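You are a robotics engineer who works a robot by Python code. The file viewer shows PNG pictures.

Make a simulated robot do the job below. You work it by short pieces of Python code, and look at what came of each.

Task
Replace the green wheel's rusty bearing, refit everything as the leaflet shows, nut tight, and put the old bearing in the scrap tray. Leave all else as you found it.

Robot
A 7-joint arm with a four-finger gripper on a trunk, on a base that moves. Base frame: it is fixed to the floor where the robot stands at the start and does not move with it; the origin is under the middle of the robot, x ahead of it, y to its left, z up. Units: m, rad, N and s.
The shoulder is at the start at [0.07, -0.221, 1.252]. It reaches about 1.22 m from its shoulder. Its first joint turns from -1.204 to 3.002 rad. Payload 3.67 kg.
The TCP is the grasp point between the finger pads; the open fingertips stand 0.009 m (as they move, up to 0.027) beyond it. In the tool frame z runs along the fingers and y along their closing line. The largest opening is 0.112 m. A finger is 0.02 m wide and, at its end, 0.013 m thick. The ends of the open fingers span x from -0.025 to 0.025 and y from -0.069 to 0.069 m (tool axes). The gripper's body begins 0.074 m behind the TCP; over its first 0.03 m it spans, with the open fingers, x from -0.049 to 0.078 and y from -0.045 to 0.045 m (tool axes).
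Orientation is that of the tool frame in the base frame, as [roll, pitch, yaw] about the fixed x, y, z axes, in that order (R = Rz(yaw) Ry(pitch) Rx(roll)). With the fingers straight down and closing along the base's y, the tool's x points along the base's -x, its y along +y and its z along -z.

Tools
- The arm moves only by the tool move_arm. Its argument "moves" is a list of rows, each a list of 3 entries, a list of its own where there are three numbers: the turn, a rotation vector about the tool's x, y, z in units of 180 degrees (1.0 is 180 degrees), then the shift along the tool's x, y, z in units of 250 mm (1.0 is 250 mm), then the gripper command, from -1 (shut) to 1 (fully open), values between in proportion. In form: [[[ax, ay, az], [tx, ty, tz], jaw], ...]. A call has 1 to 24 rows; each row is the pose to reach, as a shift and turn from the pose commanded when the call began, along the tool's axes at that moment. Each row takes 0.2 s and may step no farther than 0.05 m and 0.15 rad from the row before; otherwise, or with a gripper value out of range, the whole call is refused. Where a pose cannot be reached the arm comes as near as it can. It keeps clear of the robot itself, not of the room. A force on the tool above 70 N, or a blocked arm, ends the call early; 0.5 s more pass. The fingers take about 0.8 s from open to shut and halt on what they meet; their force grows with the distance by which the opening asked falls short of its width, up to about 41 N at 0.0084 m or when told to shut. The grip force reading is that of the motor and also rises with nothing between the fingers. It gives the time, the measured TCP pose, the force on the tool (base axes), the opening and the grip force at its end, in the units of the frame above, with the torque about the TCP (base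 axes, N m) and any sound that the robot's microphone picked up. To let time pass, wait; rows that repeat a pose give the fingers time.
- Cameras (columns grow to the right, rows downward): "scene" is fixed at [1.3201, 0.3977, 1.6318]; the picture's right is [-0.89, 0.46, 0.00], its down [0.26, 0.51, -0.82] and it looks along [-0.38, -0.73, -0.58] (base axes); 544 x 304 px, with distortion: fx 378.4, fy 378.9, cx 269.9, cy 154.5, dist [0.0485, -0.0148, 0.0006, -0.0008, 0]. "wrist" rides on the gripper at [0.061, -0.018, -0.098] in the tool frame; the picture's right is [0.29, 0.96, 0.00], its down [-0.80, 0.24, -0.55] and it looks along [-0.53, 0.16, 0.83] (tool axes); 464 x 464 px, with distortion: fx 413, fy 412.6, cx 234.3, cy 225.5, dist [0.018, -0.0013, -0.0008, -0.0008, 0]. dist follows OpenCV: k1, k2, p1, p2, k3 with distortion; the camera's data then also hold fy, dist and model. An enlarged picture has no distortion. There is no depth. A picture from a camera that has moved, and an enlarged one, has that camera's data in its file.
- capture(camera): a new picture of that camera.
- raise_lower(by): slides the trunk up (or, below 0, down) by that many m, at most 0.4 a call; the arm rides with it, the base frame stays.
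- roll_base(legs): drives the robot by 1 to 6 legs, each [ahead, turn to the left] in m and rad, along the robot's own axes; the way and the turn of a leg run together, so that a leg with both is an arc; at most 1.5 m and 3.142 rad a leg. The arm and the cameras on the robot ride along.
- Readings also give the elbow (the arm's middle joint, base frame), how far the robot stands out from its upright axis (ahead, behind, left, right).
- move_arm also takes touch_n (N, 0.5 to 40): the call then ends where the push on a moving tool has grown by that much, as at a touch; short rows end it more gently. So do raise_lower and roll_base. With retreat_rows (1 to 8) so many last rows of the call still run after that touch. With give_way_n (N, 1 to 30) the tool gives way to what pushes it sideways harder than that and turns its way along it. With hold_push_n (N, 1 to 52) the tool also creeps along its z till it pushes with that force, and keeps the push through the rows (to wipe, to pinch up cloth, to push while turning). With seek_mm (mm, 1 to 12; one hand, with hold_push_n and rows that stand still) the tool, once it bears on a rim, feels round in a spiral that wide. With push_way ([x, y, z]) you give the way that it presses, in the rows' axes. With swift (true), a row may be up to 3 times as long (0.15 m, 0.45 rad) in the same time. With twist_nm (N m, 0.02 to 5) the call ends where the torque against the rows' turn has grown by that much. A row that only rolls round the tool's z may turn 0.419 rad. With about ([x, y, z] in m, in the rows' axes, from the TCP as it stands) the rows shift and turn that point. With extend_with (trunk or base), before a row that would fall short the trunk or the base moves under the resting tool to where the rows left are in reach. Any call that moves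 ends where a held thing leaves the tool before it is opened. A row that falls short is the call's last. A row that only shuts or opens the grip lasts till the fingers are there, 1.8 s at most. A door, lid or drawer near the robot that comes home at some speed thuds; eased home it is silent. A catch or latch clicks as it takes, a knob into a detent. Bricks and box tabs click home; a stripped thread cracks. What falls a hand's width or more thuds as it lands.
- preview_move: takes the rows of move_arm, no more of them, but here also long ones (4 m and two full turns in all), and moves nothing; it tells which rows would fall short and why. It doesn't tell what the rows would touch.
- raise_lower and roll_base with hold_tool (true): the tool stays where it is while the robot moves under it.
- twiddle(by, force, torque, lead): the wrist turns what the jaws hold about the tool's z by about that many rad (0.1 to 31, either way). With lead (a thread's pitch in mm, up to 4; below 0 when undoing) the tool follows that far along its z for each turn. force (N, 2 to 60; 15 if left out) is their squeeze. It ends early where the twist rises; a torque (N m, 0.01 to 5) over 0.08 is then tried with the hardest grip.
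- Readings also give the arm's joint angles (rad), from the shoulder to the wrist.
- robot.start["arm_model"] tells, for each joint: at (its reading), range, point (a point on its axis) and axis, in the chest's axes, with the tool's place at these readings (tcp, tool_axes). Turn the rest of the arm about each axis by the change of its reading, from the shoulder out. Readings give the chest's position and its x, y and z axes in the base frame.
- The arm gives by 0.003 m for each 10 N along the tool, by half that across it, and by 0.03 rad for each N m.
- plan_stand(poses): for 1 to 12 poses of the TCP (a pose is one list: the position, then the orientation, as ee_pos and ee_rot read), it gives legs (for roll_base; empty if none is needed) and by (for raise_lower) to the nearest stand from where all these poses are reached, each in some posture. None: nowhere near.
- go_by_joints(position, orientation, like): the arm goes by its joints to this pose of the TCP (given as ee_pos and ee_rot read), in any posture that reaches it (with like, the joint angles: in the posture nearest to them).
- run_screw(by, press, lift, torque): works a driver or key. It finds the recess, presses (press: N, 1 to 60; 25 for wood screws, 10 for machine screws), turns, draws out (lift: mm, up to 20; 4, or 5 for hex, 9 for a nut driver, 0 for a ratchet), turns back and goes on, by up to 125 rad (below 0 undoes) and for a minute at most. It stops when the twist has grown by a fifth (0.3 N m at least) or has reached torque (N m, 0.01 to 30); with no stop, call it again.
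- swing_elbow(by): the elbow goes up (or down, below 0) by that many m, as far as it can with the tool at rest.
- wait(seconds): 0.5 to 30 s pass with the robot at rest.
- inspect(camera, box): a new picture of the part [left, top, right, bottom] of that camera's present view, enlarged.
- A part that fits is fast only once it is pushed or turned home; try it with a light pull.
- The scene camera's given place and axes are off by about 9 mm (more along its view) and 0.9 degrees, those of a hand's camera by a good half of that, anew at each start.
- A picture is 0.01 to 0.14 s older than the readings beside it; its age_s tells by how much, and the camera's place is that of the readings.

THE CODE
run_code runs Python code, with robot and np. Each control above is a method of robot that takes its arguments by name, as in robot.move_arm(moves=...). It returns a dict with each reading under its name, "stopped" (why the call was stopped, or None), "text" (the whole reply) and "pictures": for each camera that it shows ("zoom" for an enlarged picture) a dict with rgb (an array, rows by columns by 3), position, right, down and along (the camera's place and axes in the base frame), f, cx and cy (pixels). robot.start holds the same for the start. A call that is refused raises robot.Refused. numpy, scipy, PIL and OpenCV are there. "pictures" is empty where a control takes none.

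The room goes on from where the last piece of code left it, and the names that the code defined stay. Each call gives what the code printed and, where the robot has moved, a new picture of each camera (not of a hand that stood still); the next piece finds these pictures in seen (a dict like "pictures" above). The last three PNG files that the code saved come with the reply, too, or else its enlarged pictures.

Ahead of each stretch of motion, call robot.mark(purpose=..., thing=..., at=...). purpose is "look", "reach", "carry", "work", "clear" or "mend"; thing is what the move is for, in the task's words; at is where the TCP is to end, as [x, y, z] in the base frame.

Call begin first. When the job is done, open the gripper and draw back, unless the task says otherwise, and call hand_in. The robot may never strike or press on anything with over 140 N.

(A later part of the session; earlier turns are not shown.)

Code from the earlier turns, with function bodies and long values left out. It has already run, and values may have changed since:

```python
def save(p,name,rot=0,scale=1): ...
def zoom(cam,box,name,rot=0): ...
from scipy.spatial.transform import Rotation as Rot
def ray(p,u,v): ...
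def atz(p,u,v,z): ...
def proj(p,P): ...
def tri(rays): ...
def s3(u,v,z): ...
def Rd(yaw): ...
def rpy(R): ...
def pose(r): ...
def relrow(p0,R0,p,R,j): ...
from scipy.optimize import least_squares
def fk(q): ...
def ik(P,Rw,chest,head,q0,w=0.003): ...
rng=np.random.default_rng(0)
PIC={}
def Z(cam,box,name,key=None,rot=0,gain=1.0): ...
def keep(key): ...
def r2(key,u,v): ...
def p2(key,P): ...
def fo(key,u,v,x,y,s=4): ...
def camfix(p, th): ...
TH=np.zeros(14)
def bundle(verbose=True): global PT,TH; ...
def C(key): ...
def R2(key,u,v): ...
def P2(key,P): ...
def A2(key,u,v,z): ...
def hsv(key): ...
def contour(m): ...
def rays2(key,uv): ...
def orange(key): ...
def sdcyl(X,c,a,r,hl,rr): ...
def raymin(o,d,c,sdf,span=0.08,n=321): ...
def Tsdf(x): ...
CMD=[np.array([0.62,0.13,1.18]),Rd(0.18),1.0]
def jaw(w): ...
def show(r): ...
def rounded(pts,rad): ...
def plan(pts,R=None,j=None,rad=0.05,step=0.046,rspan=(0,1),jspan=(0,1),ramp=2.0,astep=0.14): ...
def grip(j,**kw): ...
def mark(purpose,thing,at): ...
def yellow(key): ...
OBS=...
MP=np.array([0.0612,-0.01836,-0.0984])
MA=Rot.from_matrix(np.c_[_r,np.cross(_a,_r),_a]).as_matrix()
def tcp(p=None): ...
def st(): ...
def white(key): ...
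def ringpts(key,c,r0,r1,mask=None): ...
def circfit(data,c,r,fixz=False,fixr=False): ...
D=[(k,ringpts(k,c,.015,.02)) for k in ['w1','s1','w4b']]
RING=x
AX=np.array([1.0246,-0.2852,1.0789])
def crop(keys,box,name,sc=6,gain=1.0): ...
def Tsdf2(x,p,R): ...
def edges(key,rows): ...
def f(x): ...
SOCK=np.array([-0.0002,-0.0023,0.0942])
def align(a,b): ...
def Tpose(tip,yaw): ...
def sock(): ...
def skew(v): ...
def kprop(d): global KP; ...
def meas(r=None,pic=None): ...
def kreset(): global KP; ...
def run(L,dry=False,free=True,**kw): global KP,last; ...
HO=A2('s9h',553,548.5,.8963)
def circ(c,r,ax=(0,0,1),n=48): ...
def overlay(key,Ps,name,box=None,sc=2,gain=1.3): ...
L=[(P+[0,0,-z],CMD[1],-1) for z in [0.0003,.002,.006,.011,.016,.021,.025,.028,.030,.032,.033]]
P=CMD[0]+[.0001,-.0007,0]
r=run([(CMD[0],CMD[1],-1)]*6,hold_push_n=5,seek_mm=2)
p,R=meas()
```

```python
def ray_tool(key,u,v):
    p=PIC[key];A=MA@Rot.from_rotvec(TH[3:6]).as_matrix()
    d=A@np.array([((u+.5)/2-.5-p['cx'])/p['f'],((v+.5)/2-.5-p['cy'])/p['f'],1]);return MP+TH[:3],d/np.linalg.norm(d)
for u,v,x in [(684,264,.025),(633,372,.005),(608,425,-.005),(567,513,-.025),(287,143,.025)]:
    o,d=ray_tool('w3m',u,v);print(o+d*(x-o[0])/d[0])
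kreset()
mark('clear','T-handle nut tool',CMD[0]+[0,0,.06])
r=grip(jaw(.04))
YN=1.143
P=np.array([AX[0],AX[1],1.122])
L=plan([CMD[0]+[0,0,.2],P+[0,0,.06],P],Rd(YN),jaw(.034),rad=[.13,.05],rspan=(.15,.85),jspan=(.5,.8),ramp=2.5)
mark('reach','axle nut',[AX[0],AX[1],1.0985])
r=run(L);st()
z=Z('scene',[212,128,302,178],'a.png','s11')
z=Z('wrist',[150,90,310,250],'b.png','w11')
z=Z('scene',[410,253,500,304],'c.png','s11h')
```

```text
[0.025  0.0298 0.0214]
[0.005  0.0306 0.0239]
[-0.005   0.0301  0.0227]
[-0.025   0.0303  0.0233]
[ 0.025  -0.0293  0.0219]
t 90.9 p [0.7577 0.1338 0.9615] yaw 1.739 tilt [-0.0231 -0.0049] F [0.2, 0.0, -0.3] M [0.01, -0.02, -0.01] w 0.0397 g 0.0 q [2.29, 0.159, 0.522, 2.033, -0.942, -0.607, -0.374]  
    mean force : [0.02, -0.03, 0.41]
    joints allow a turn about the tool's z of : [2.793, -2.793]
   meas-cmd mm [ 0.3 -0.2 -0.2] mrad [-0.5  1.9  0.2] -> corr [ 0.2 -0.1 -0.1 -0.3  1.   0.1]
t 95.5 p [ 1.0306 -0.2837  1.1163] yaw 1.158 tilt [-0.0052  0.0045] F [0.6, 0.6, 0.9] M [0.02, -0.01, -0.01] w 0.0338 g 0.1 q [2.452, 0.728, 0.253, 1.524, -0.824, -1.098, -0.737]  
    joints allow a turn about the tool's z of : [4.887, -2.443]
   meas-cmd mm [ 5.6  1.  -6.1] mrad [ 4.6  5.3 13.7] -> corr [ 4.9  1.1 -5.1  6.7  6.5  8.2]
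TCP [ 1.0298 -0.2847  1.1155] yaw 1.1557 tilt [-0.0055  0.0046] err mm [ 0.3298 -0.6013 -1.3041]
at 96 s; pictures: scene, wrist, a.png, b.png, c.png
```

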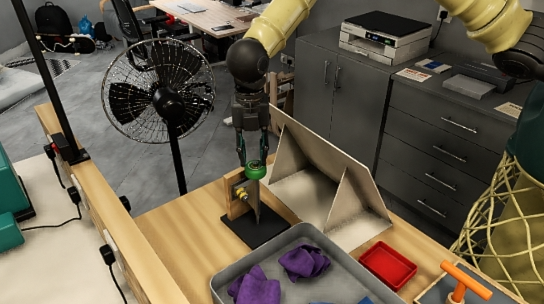

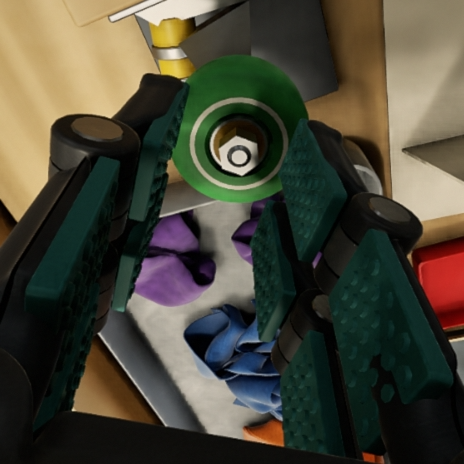

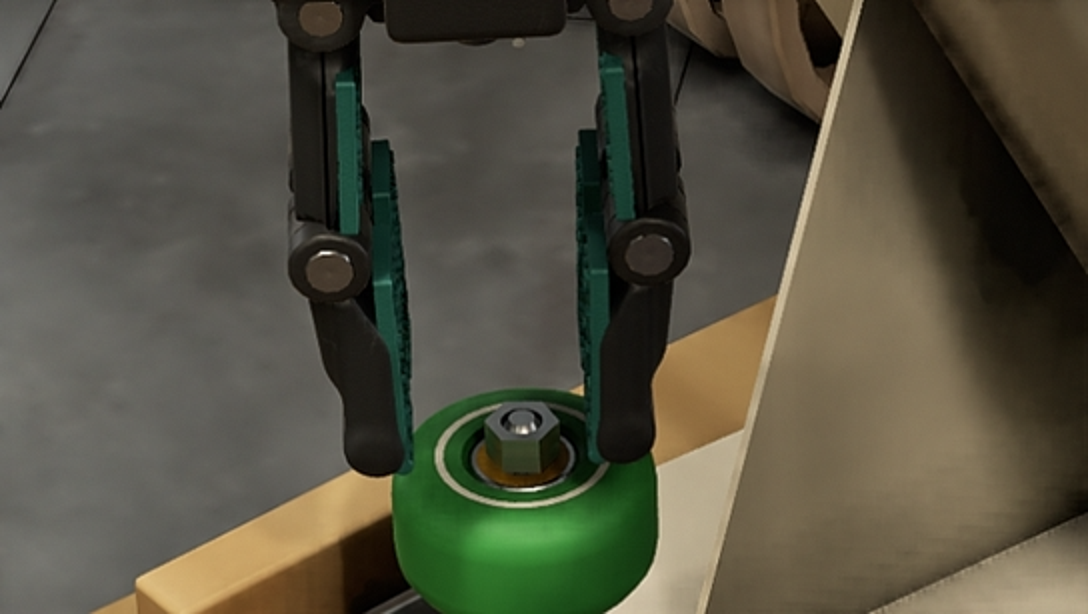

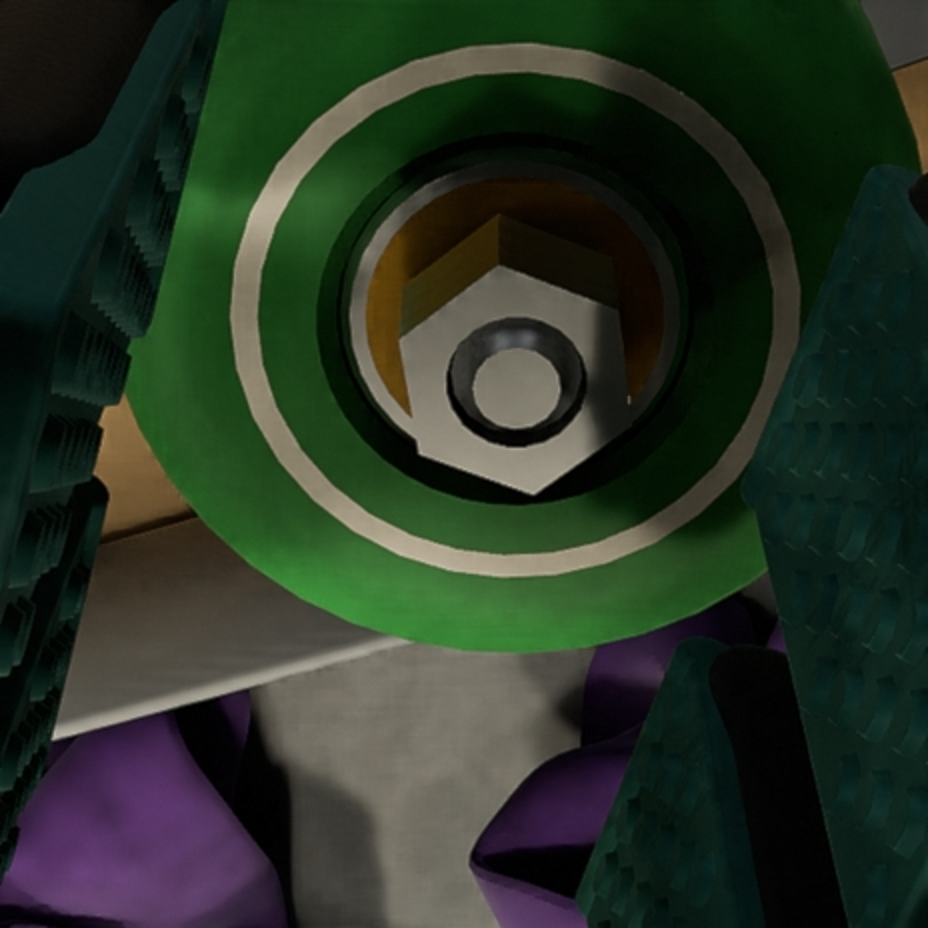

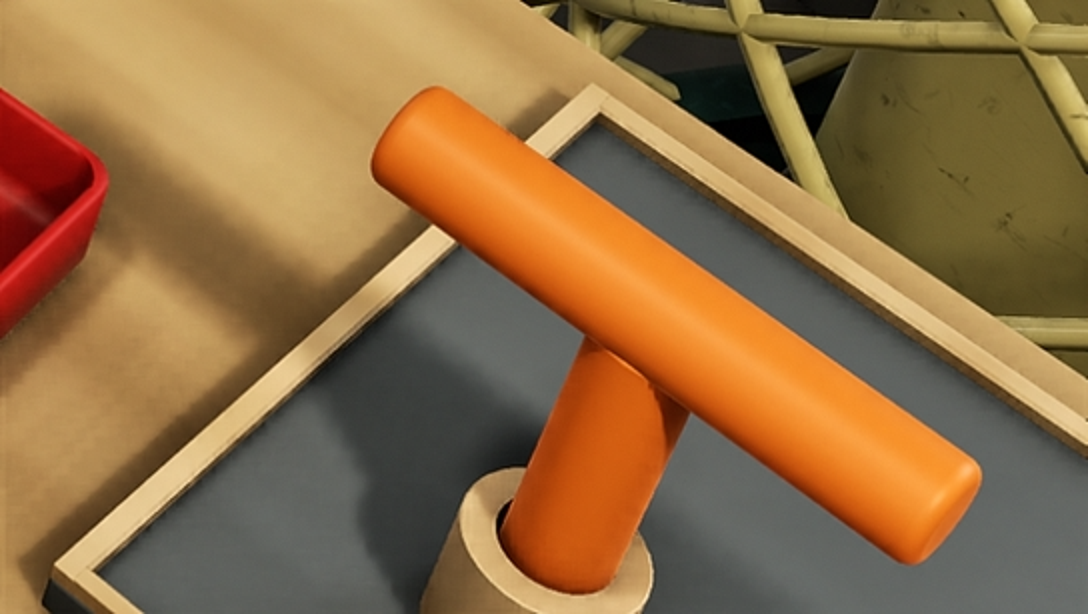

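```python
for u,v,x in [(868,165,.025),(738,490,.005),(680,640,-.005)]:
    o,d=ray_tool('w11',u,v);print(o+d*(x-o[0])/d[0])
p,R=meas()
for u,v in [(412,473),(588,461)]:
    o,d=R2('s11',u,v);o=R.T@(o-p);d=R.T@d;print(o+d*(-.025-o[0])/d[0])
def rays_tool(key,uv):
    p=PIC[key];A=MA@Rot.from_rotvec(TH[3:6]).as_matrix();uv=(np.array(uv,float)+.5)/2-.5
    d=np.c_[(uv[:,0]-p['cx'])/p['f'],(uv[:,1]-p['cy'])/p['f'],np.ones(len(uv))]@A.T
    return MP+TH[:3],d/np.linalg.norm(d,axis=1)[:,None]
def rel(key,u,v,dz,R=None):
    # world-axes offset from the TCP of the point seen at u,v lying dz above the TCP
    R=meas(pic=PIC[key])[1] if R is None else R
    o,d=ray_tool(key,u,v);o=R@o;d=R@d;return o+d*(dz-o[2])/d[2]
def circ_rel(key,uv,r,dz,fix='r'):
    R=meas(pic=PIC[key])[1];o,d=rays_tool(key,uv);o=R@o;d=d@R.T
    def f(x):
        z,rr=(x[2],r) if fix=='r' else (dz,x[2])
        X=o+d*((z-o[2])/d[:,2])[:,None];return (np.linalg.norm(X[:,:2]-x[:2],axis=1)-rr)*1000*(dz-o[2])/(z-o[2])
    X=o+d*((dz-o[2])/d[:,2])[:,None]
    s=least_squares(f,np.r_[X[:,:2].mean(0),dz if fix=='r' else r],loss='soft_l1',f_scale=1,x_scale=.001);return s.x,np.median(np.abs(s.fun))
def ring(key,c,vmin=55):
    h=hsv(key);m=(h[...,1]<85)&(h[...,2]>vmin)
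    return ringpts(key,np.array(c),.0145,.0195,m)
uv=ring('w11',[AX[0],AX[1],1.0699]);x,e=circ_rel('w11',uv,RING[3],-.046);print(RING[3],x,e,x+p)
t=rel('w11',517,388,1.0789-p[2]);print(t,t+p,CMD[0]+t)
cs=np.array([rel('w11',u,v,1.0778-p[2]) for u,v in [(500,263),(616,309),(632,424),(535,495),(417,454),(399,338)]]);d=cs-cs.mean(0)
print(cs.mean(0)+p,np.degrees(np.arctan2(d[:,1],d[:,0]))%60,np.linalg.norm(d,axis=1))
```

```text
[0.025  0.0166 0.0227]
[0.005  0.0171 0.0246]
[-0.005   0.0171  0.0245]
[-0.025  -0.0179  0.0282]
[-0.025   0.0165  0.0277]
0.016802886729693992 [-0.0057 -0.0005 -0.0438] 0.4277708186555039 [ 1.0245 -0.2847  1.0721]
[-0.0057  0.0005 -0.037 ] [ 1.0245 -0.2837  1.0789] [ 1.0238 -0.2837  1.0798]
[ 1.0246 -0.2836  1.0778] [30.6001 31.6947 31.6648 31.9483 31.1417 30.869 ] [0.0076 0.0075 0.0076 0.0077 0.0077 0.0076]
at 96 s; pictures: none, as the robot has not moved
```

```python
YN=1.07
P=np.array([1.0242,-0.2843,1.0988])
L=plan([P+[0,0,.008],P],Rd(YN),jaw(.022),rad=.004,step=.006,ramp=1.5)
r=run(L,touch_n=6);st()
z=Z('scene',[212,128,302,178],'a.png','s12')
z=Z('wrist',[150,110,310,270],'b.png','w12')
```

```text
t 97.0 p [ 1.0257 -0.2837  1.0981] yaw 1.078 tilt [0.0033 0.0028] F [0.0, -1.1, 2.2] M [-0.04, -0.03, 0.06] w 0.0236 g 0.3 q [2.45, 0.728, 0.234, 1.553, -0.84, -1.052, -0.641]  
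    joints allow a turn about the tool's z of : [4.887, -2.443]
   meas-cmd mm [1.3 0.8 0.2] mrad [ 1.1 -3.8  6.8] -> corr [ 0.7  0.4  0.1  0.4 -1.   1.8]
TCP [ 1.0253 -0.2833  1.0999] yaw 1.0760 tilt [ 0.0043 -0.0005] err mm [0.4733 0.6135 1.0205]
at 97 s; pictures: scene, wrist, a.png, b.png
```

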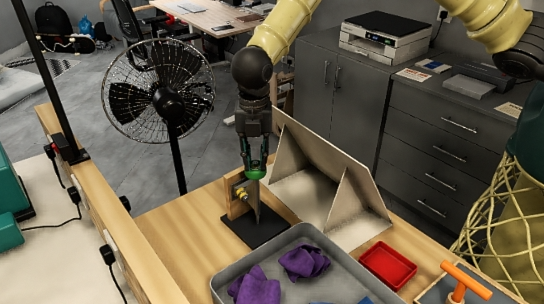

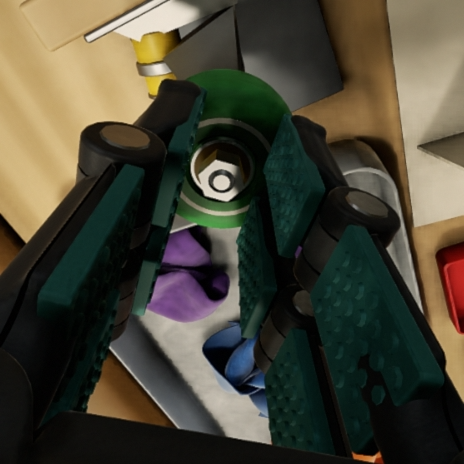

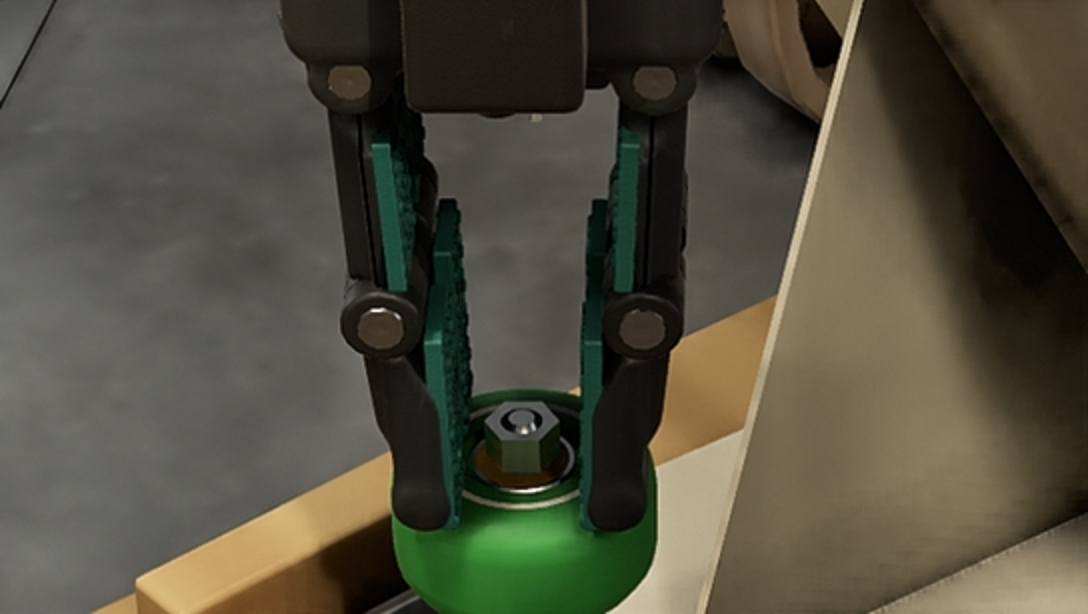

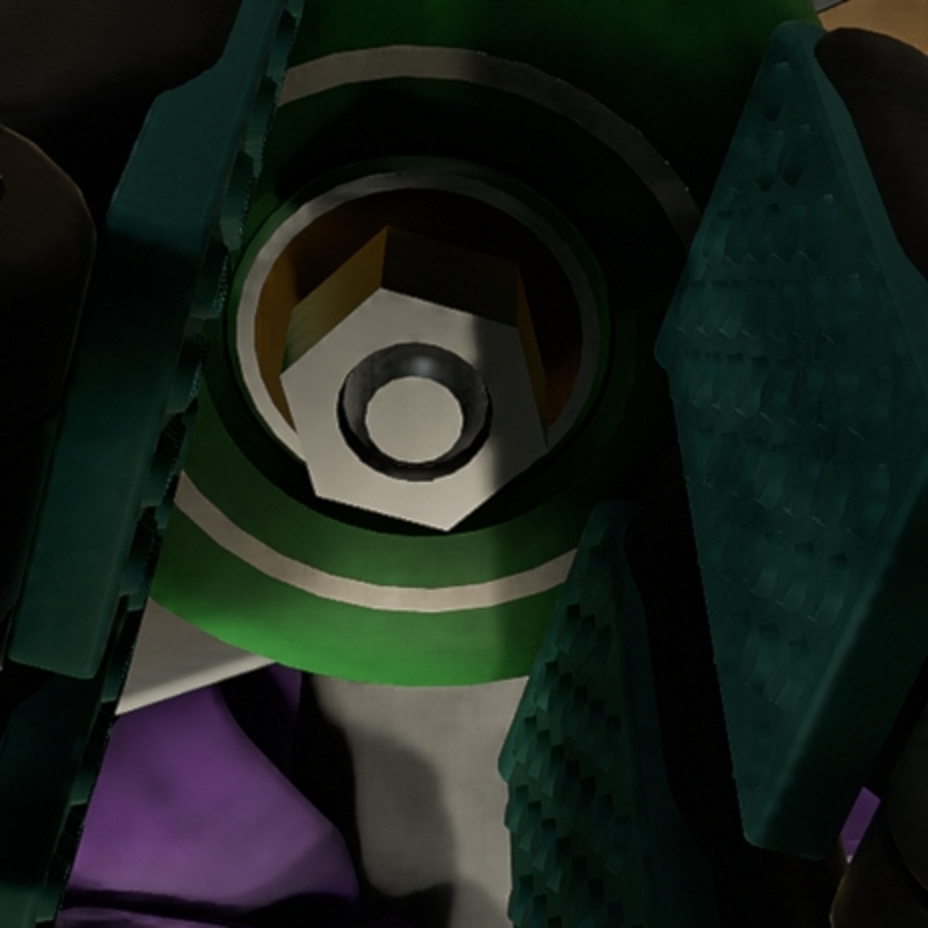

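```python
def ztip(w): return 0.027-0.055*(1-np.sqrt(1-((w-.0316)/2/.055)**2))
VIEW={'w1':1,'sg1':1,'fR':1,'fL1':1,'fL2':1,'w2m':2,'w2p':2,'w2t':2,'w3m':3,'w3p':3,'w4b':4,'s4b':4,'w9':9,'s9':9,'w11':11,'s11':11,'w12':12,'s12':12}
VP={1:meas(pic=PIC['w1']),2:meas(pic=PIC['w2m']),3:meas(pic=PIC['w3m']),4:meas(pic=PIC['w4b']),9:meas(pic=PIC['w9']),11:meas(pic=PIC['w11']),12:meas(pic=PIC['w12'])}
O2=[]
for k,u,v,pt,s in OBS:
    if isinstance(pt,str):
        if pt!='nuttop': O2.append((k,u,v,pt,s*.6))
    else: O2.append((k,u,v,('F',pt[1],pt[2],.112),s))
O2+=[('w3m',u,v,('F',x,y,.0597),2.5) for u,v,x,y in [(684,264,.025,1),(633,372,.005,1),(608,425,-.005,1),(567,513,-.025,1),(287,143,.025,-1)]]
O2+=[('w11',u,v,('F',x,1,.0338),5) for u,v,x in [(868,165,.025),(738,490,.005),(680,640,-.005)]]
O2+=[('w12',u,v,('F',x,1,.0236),5) for u,v,x in [(776,25,.025),(653,353,.005),(597,503,-.005),(497,772,-.025)]]
O2+=[('s11',412,473,('F',-.025,-1,.0338),3),('s11',588,461,('F',-.025,1,.0338),3),('s12',458,529,('F',-.025,-1,.0236),3),('s12',581,529,('F',-.025,1,.0236),3)]
O2+=[('w11',517,388,'tip',2),('w12',414,420,'tip',2),('w2t',532,349,'holder',2),('s9h',553,548.5,'holder',1.5)]
HEX=[('w1',[(455,603),(521,649),(499,706),(411,715),(346,669),(368,613)],0),('w11',[(500,263),(616,309),(632,424),(535,495),(417,454),(399,338)],1),('w12',[(383,287),(517,327),(549,447),(449,531),(315,495),(280,375)],1)]
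RG=[(k,uv[rng.choice(len(uv),120)]) for k,uv in D+[('w9',ring('w9',[AX[0],AX[1],1.0699],120)),('w11',ring('w11',[AX[0],AX[1],1.0699]))]]
def BA():
    names=sorted({o[3] for o in O2 if isinstance(o[3],str)});vs=sorted(VP)
    n0=12+4;n1=n0+6*len(vs);n2=n1+3*len(names)
    x0=np.r_[TH[:12],0,0,0,0,np.zeros(6*len(vs)),np.concatenate([tri([R2(*o[:3]) for o in O2 if o[3]==n])[0] for n in names]),0,0,-.009,.0168,-.0015,-.001]
    pri=np.r_[[.004]*3,[.007]*3,[.007]*3,[.011]*3,.0005,.0007,.0007,.0003,np.tile([.0005]*3+[.002]*3,len(vs))]
    def res(x):
        V={v:(VP[v][0]+x[n0+6*i:n0+6*i+3],Rot.from_rotvec(x[n0+6*i+3:n0+6*i+6]).as_matrix()@VP[v][1]) for i,v in enumerate(vs)}
        cams={}
        def cam(k):
            if k not in cams:
                p=PIC[k]
                if p['cam']=='scene': q=camfix(p,x)
                else:
                    q=dict(p);a,A=V[VIEW[k]];q['position']=a+A@(MP+x[:3]);q['right'],q['down'],q['along']=(A@MA@Rot.from_rotvec(x[3:6]).as_matrix()).T
                cams[k]=q
            return cams[k]
        def back(k,uv,z):
            p=cam(k);uv=(np.array(uv,float)+.5)/2-.5
            d=np.outer((uv[:,0]-p['cx'])/p['f'],p['right'])+np.outer((uv[:,1]-p['cy'])/p['f'],p['down'])+p['along'];o=p['position']
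            return o+d*((z-o[2])/d[:,2])[:,None]
        PP={n:x[n1+3*i:n1+3*i+3] for i,n in enumerate(names)};out=[]
        for k,u,v,pt,s in O2:
            if isinstance(pt,str): P=PP[pt]
            else:
                a,A=V[VIEW[k]];dz=(-.001+x[13]) if PIC[k]['cam']=='wrist' else x[14]
                P=a+A@[pt[1]+np.sign(pt[1])*x[15]*(1 if abs(pt[1])>.01 else -1),pt[2]*(pt[3]/2+x[12]),ztip(pt[3])+dz]
            out.append(((proj(cam(k),P)+.5)*2-.5-[u,v])/s)
        t=PP['tip']
        for k,uv,i in HEX:
            X=back(k,uv,t[2]+x[n2+4+i]);out.append((np.linalg.norm(X[:,:2]-t[:2],axis=1)-.007506)/.00008)
        for k,uv in RG:
            c=t+x[n2:n2+3];X=back(k,uv,c[2]);out.append((np.linalg.norm(X[:,:2]-c[:2],axis=1)-x[n2+3])/.0006)
        return np.r_[np.concatenate(out),x[:n1]/pri,x[n2:n2+2]/.0003]
    s=least_squares(res,x0,x_scale=.001);x=s.x;sd=np.sqrt(np.diag(np.linalg.inv(s.jac.T@s.jac)))
    print('cam',x[:16],'\nsd',sd[:16])
    for i,v in enumerate(vs): print(v,np.round(x[n0+6*i:n0+6*i+6]*1000,1),VP[v][0]+x[n0+6*i:n0+6*i+3])
    for i,n in enumerate(names): print(n,x[n1+3*i:n1+3*i+3],sd[n1+3*i:n1+3*i+3])
    print('ring',x[n2:],sd[n2:])
    for i,o in enumerate(O2):
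        if np.abs(s.fun[2*i:2*i+2]).max()>1.5: print(o,s.fun[2*i:2*i+2]*o[4])
    return x,{n:x[n1+3*i:n1+3*i+3] for i,n in enumerate(names)}
xb,PB=BA()
```

```text
cam [-0.0005  0.0049  0.0032 -0.0079 -0.0059 -0.005   0.0069 -0.0127 -0.0032
 -0.0079 -0.0033  0.0137  0.0001  0.0001 -0.0002 -0.0001] 
sd [0.0003 0.0003 0.0006 0.0019 0.0018 0.0015 0.0027 0.0022 0.0024 0.0026
 0.0033 0.0013 0.0001 0.0006 0.0006 0.0001]
1 [ 0.  -0.  -0.2  0.3 -0.3 -0.1] [ 0.7695 -0.3687  1.2504]
2 [-0.  -0.2 -0.  -1.  -0.1  1. ] [0.6199 0.1298 1.1799]
3 [-0.1  0.2  0.1  0.4  0.7 -0.9] [0.7562 0.1345 1.0252]
4 [ 0.4  0.6  0.1  1.1 -0.8  0. ] [ 1.0238 -0.283   1.197 ]
9 [ 0.  -0.3 -0.1 -0.6 -0.  -0. ] [ 1.0248 -0.2863  1.1957]
11 [ 0.3  0.1  0.3 -0.4  0.1 -0.1] [ 1.0305 -0.2841  1.1163]
12 [-0.6 -0.3 -0.2 -0.3  0.2 -0.1] [ 1.0249 -0.2838  1.0988]
holder [0.7598 0.1335 0.8979] [0.0007 0.0006 0.0011]
matin [0.6518 0.0588 0.8722] [0.0007 0.0006 0.0013]
matin2 [0.7739 0.3327 0.872 ] [0.0008 0.0013 0.0019]
matin3 [0.6083 0.3021 0.8729] [0.0008 0.0011 0.0017]
matout [0.6482 0.0536 0.8724] [0.0007 0.0006 0.0013]
newb [0.654  0.2711 0.8844] [0.0006 0.0008 0.0014]
newpeg [0.6541 0.271  0.8827] [0.0006 0.0008 0.0014]
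tip [ 1.025  -0.285   1.0804] [0.0003 0.0003 0.0006]
ring [-0.     -0.     -0.009   0.0169 -0.0013 -0.0008] [0.0001 0.0001 0.0002 0.     0.0002 0.0002]
at 97 s; pictures: none, as the robot has not moved
```

```python
TH[:12]=xb[:12];AX=PB['tip'].copy();ZW=AX[2]-.009
P=CMD[0]+[0.0001,-.0011,.0011]
r=run([(P,Rd(YN),jaw(.022)),(P,Rd(YN),jaw(.016)),(P,Rd(YN),jaw(.006))]);st()
z=Z('scene',[212,128,302,178],'a.png','s13')
z=Z('wrist',[150,110,310,270],'b.png','w13',gain=1.5)
```

```text
t 98.0 p [ 1.0252 -0.2862  1.099 ] yaw 1.076 tilt [0.0033 0.0028] F [-0.4, -1.4, 1.0] M [-0.01, 0.01, 0.0] w 0.0092 g 13.9 q [2.452, 0.728, 0.234, 1.552, -0.836, -1.056, -0.642]  
    mean force : [-0.46, -0.53, 0.62]
    joints allow a turn about the tool's z of : [4.887, -2.443]
   meas-cmd mm [ 0.3 -0.6 -0.5] mrad [ 2.4 -3.3  5.9] -> corr [ 0.1 -0.1 -0.2  0.8 -0.7  0.6]
TCP [ 1.0252 -0.285   1.1001] yaw 1.0762 tilt [0.0032 0.0021] err mm [0.1552 0.1012 0.2264]
at 98 s; pictures: scene, wrist, a.png, b.png
```

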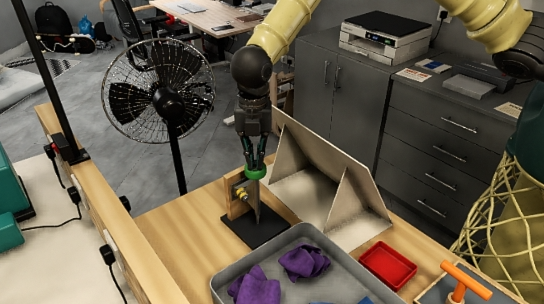

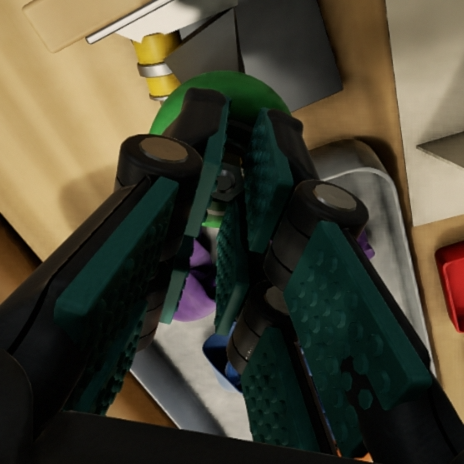

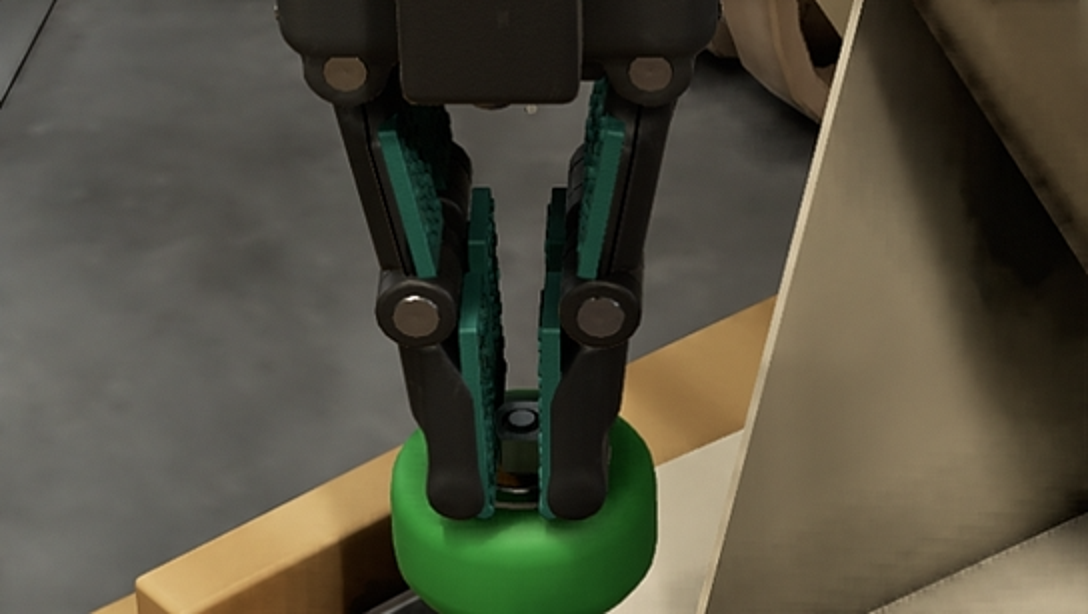

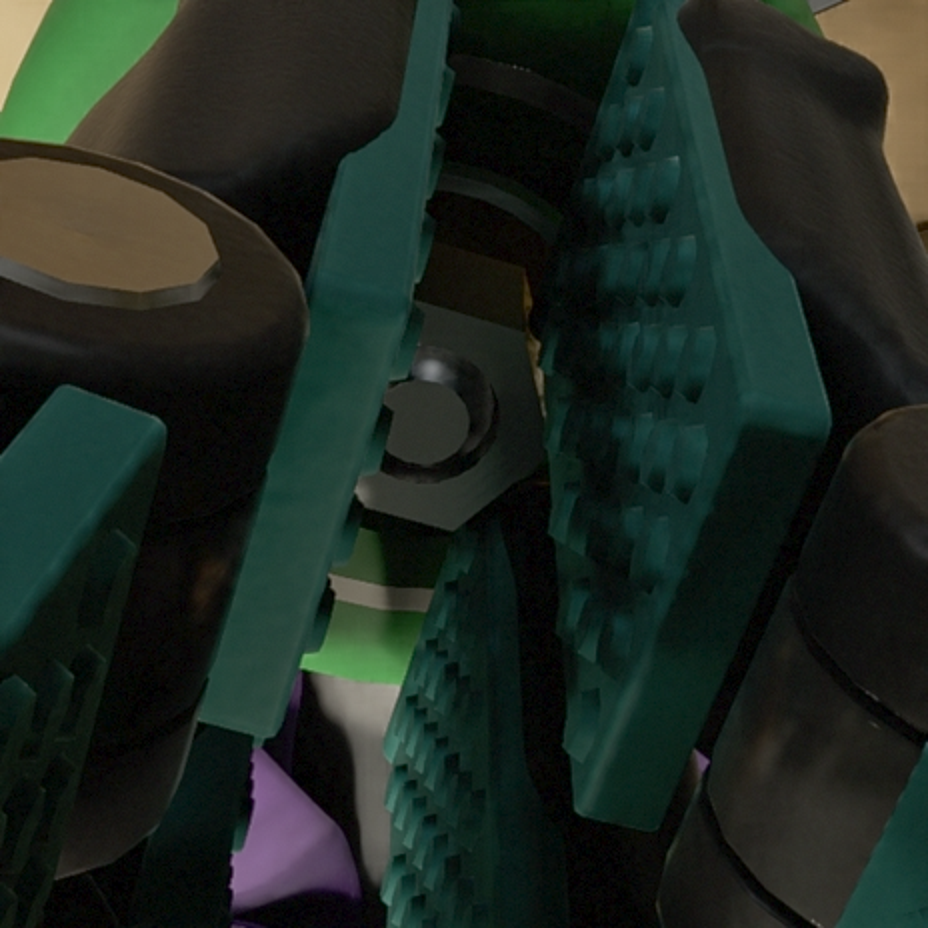

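```python
mark('work','axle nut, spin off by hand',[AX[0],AX[1],1.11])
r=robot.twiddle(by=-12.57,force=15,lead=-1.25);last=r;print(r['text']);st()
z=Z('scene',[212,128,302,178],'a.png','s14')
z=Z('wrist',[150,110,310,270],'b.png','w14',gain=1.5)
crop(['s12','s14'],[440,370,610,520],'c.png',7,1.3)
```

```text
time_s: 136.9
ee_pos: [1.0263, -0.2851, 1.1039]
ee_rot: [-3.142, -0.003, -2.035]
contact_force: [0.3, 0.1, 0.8]
mean force: [-0.21, 0.17, -1.16]
moment: [0.01, -0.01, 0.01]
gripper_width: 0.0161
grip_force: 0.1
joint angles: [2.482, 0.475, -0.061, 1.55, -0.428, -0.906, -0.937]
elbow: [0.6292, -0.3347, 1.5931]
trunk travel left (down, up): [-0.701, 0.139]
robot x, y, heading: [0.1424, 0.0165, 0.245]
stands out: [0.835, 0.28, 0.3, 0.591]
chest position: [0.1486, 0.0176, 1.2541]
chest axes: [[0.9694, 0.2453, -0.0004], [-0.2453, 0.9694, 0.0007], [0.0006, -0.0006, 1.0]]
fingers rolled: -12.566
strokes: 6
TCP [ 1.024  -0.2854  1.1035] yaw 1.1061 tilt [-0.0005 -0.0025] err mm [-1.0919 -0.2959  3.6884]
at 137 s; pictures: scene, wrist, a.png, b.png, c.png
```

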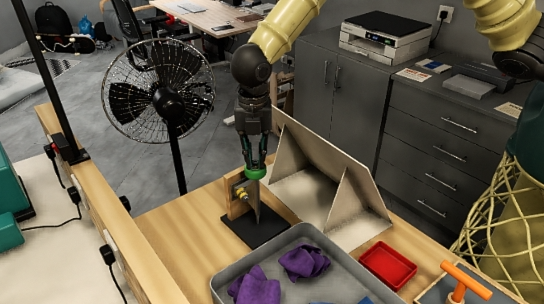

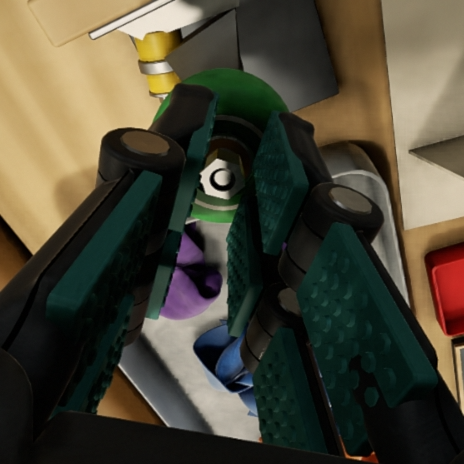

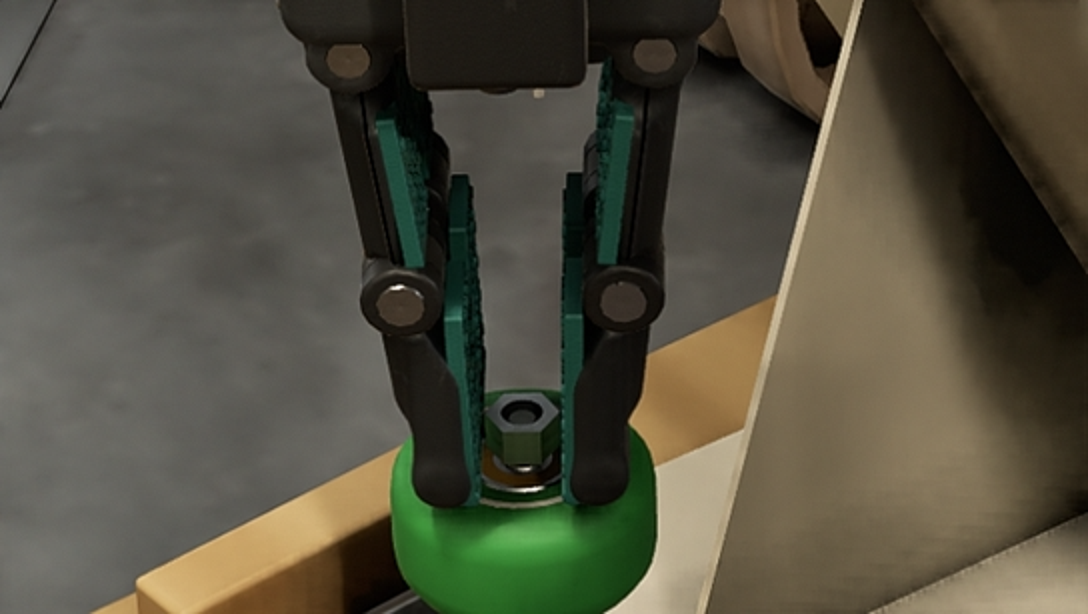

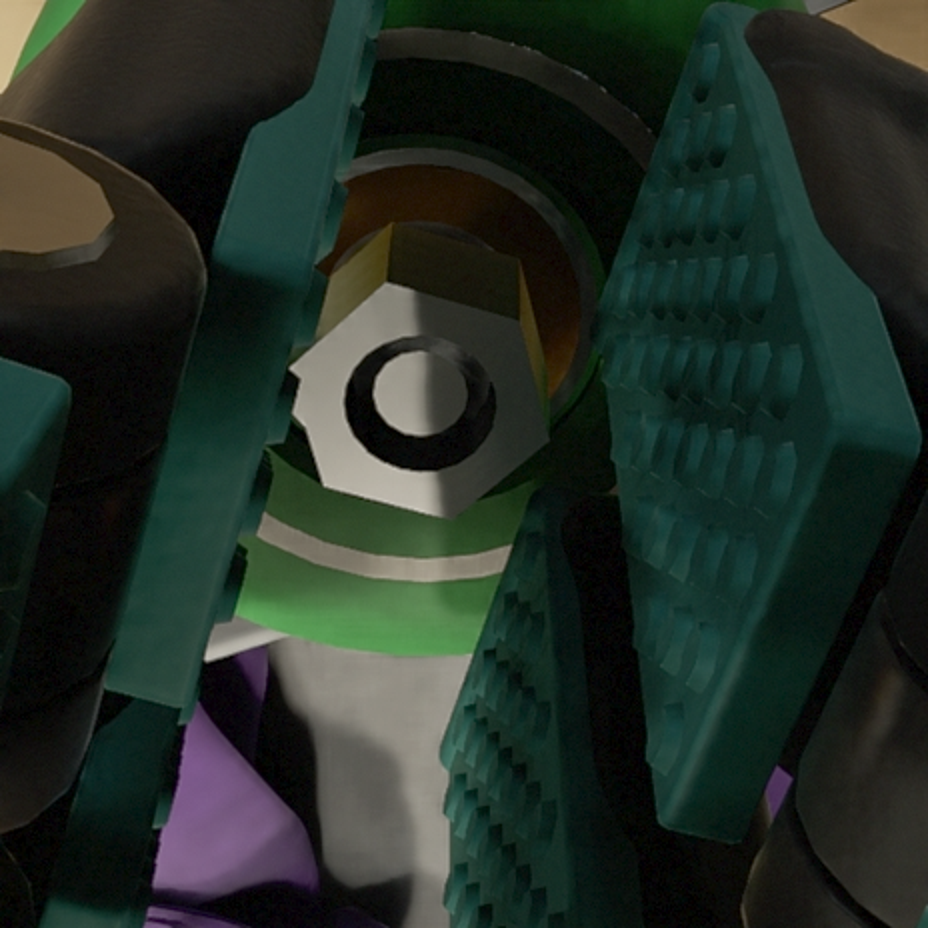

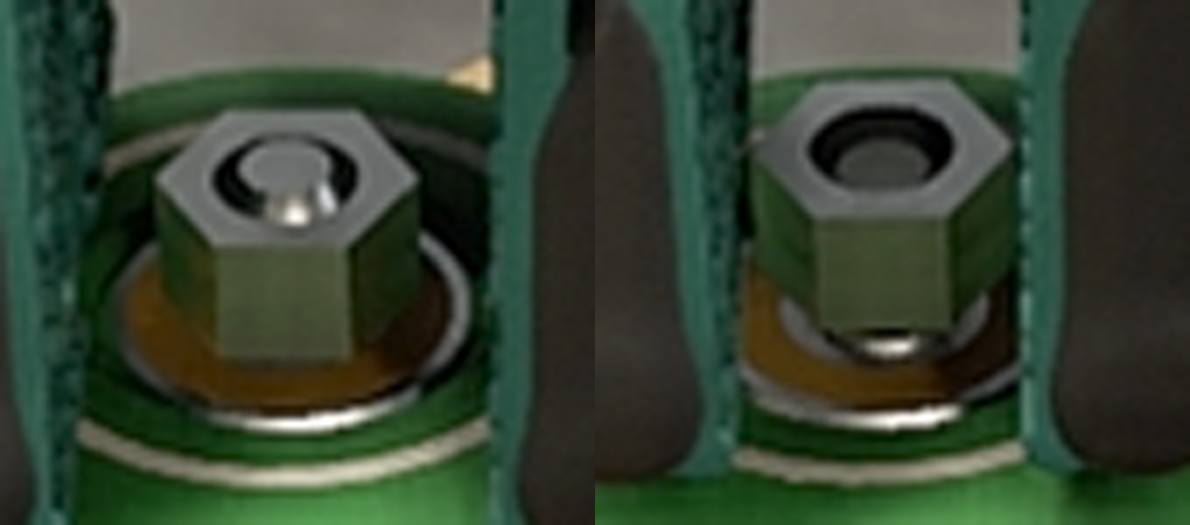

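```python
kreset()
r=run([(CMD[0]+[0,0,-.002],CMD[1],jaw(.016))],touch_n=5)
r=robot.twiddle(by=-29.32,force=15,lead=-1.0);last=r;print(r['text']);kreset();st()
z=Z('scene',[212,128,302,178],'a.png','s15')
z=Z('wrist',[150,110,310,270],'b.png','w15',gain=1.5)
crop(['s14','s15'],[440,350,610,520],'c.png',7,1.3)
```

```text
t 137.5 p [ 1.0254 -0.2846  1.1012] yaw 1.107 tilt [-0.0017 -0.0025] F [-0.1, -0.6, 0.3] M [0.03, 0.0, 0.02] w 0.0161 g 0.1 q [2.478, 0.473, -0.059, 1.548, -0.426, -0.902, -0.935]  
    joints allow a turn about the tool's z of : [4.887, -2.443]
   meas-cmd mm [ 0.   1.  -0.3] mrad [0.  0.7 0.4] -> corr [ 0.   0.6 -0.2  0.   0.3  0.2]
time_s: 167.0
ee_pos: [1.0241, -0.2857, 1.107]
ee_rot: [3.129, -0.002, 0.072]
contact_force: [0.6, 0.9, 0.0]
moment: [0.01, -0.05, 0.03]
gripper_width: 0.0091
grip_force: 40.8
joint angles: [2.454, 0.752, 0.271, 1.553, -0.881, -1.094, -2.752]
elbow: [0.6201, -0.4508, 1.5294]
trunk travel left (down, up): [-0.702, 0.138]
robot x, y, heading: [0.1424, 0.0165, 0.245]
stands out: [0.865, 0.28, 0.3, 0.66]
chest position: [0.1486, 0.0175, 1.2541]
chest axes: [[0.9694, 0.2454, -0.0004], [-0.2454, 0.9694, 0.0007], [0.0005, -0.0006, 1.0]]
fingers rolled: -11.519
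strokes: 5
stopped: it has come off its thread and is still held
TCP [ 1.0238 -0.2844  1.1078] yaw -3.0699 tilt [ 0.0011 -0.0103] err mm [-0.1584  0.6474  0.3854]
at 167 s; pictures: scene, wrist, a.png, b.png, c.png
```

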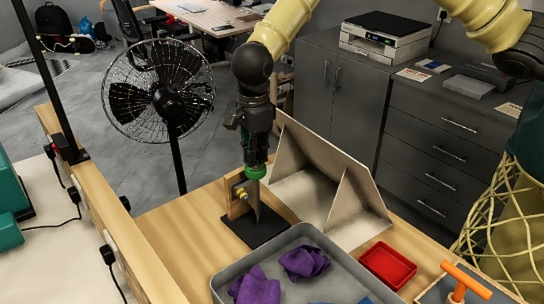

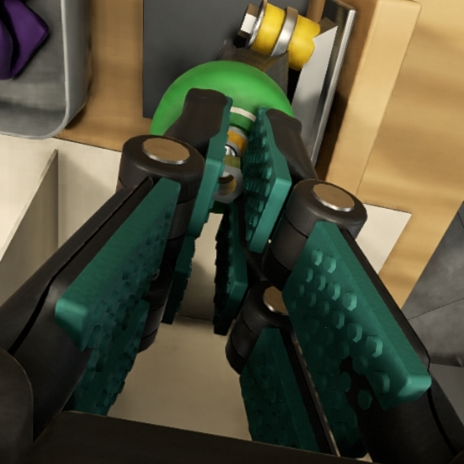

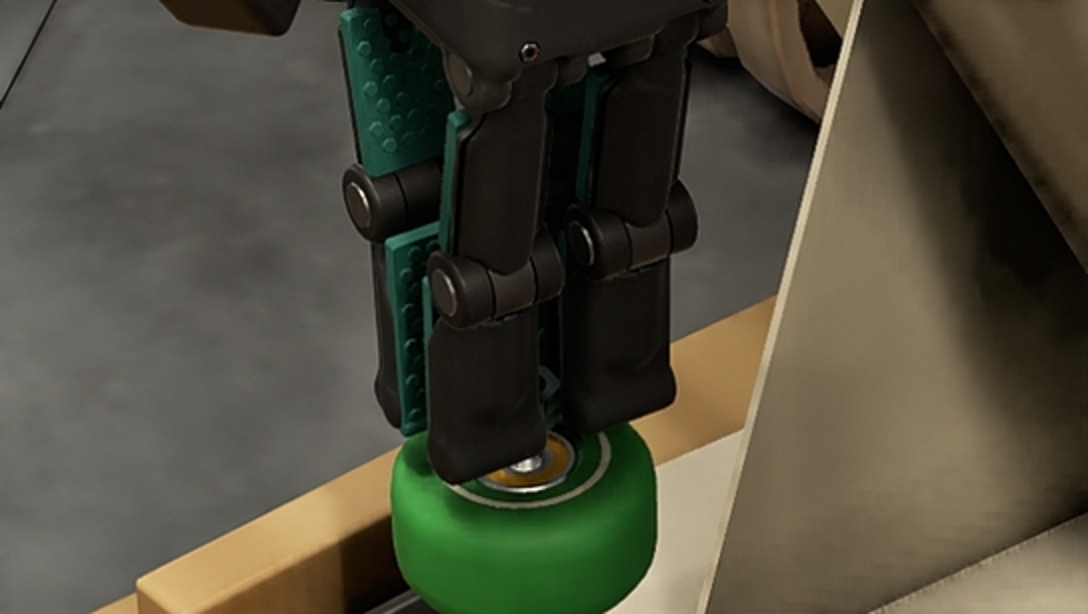

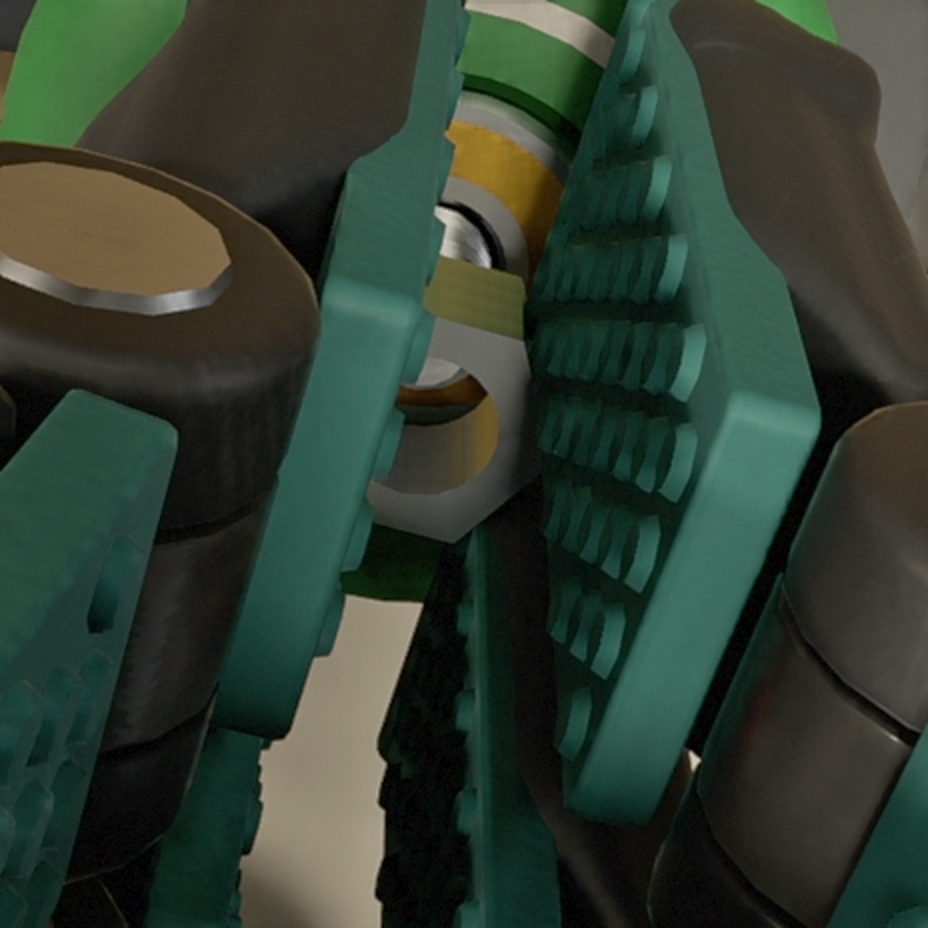

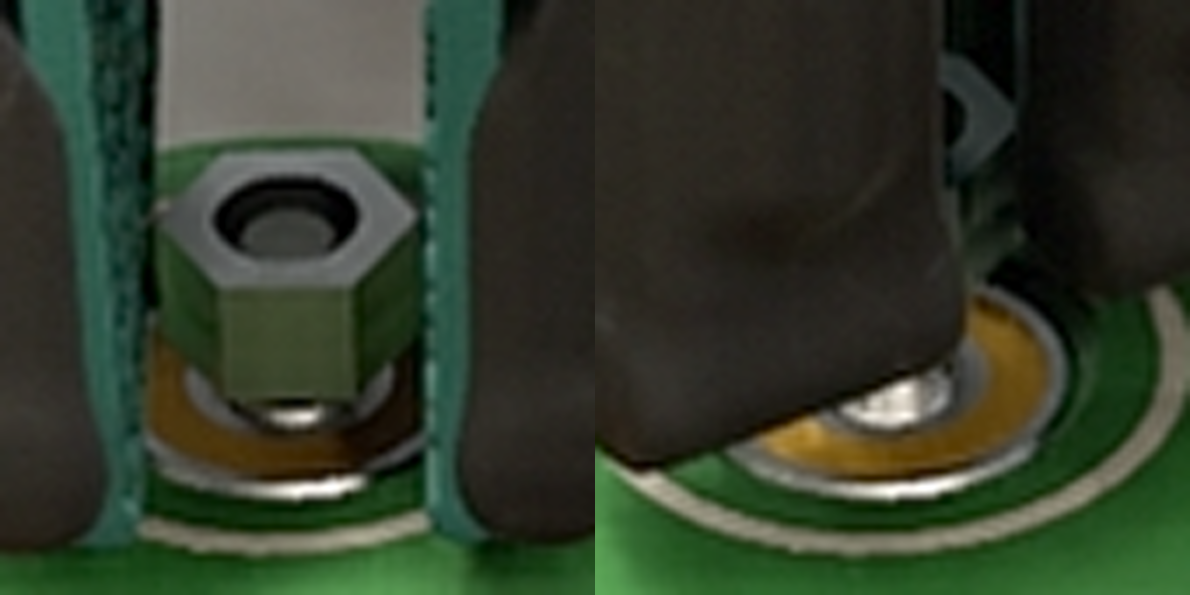

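```python
CMD[2]=-1
def mat(u,v,z): return np.array([0.6512+.985*u-.175*v,0.0588+.175*u+.985*v,z])
ZM=0.8695;YW=1.16
NUTP=mat(.04,.10,ZM+.0268)
mark('carry','axle nut to the parts mat',NUTP)
L=plan([[CMD[0][0],CMD[0][1],1.17],[NUTP[0],NUTP[1],1.15],NUTP+[0,0,.016]],Rd(YW),-1,rad=[.045,.14],rspan=(.03,.8),ramp=2.5)
run(L,dry=True)
```

```text
22 every row is in reach
at 167 s; pictures: scene, wrist
```

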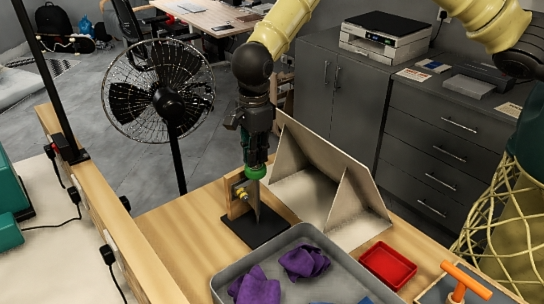

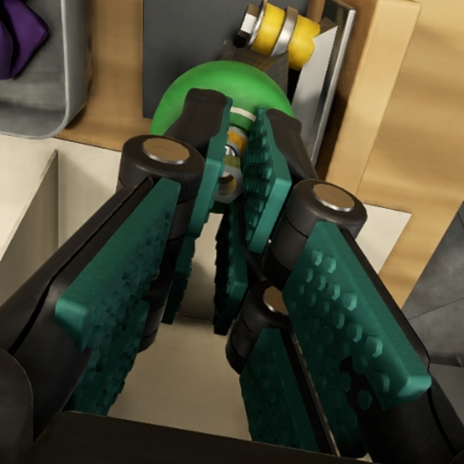

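```python
YM=1.747
L=plan([[CMD[0][0],CMD[0][1],1.17],[NUTP[0],NUTP[1],1.15],NUTP+[0,0,.016]],Rd(YM),-1,rad=[.045,.14],rspan=(.03,.8),ramp=2.5)
r=run(L);st()
z=Z('scene',[410,233,530,304],'a.png','s16')
z=Z('wrist',[150,110,310,270],'b.png','w16',gain=1.5)
```

```text
t 171.6 p [0.6731 0.165  0.9141] yaw 1.747 tilt [0.0016 0.0003] F [-0.1, 0.3, -0.1] M [-0.01, 0.04, 0.0] w 0.0087 g 41.4 q [2.398, -0.279, 0.358, 2.142, -0.232, -0.22, -0.826]  
    joints allow a turn about the tool's z of : [0.0, -3.142]
   meas-cmd mm [-0.3  1.1  2. ] mrad [ 0.4 -2.   0.2] -> corr [-0.2  0.9  1.8  2.7  0.8 -0.3]
TCP [0.6725 0.1659 0.9145] yaw 1.7477 tilt [0.0024 0.0004] err mm [-0.4122  0.6242  0.3751]
at 172 s; pictures: scene, wrist, a.png, b.png
```

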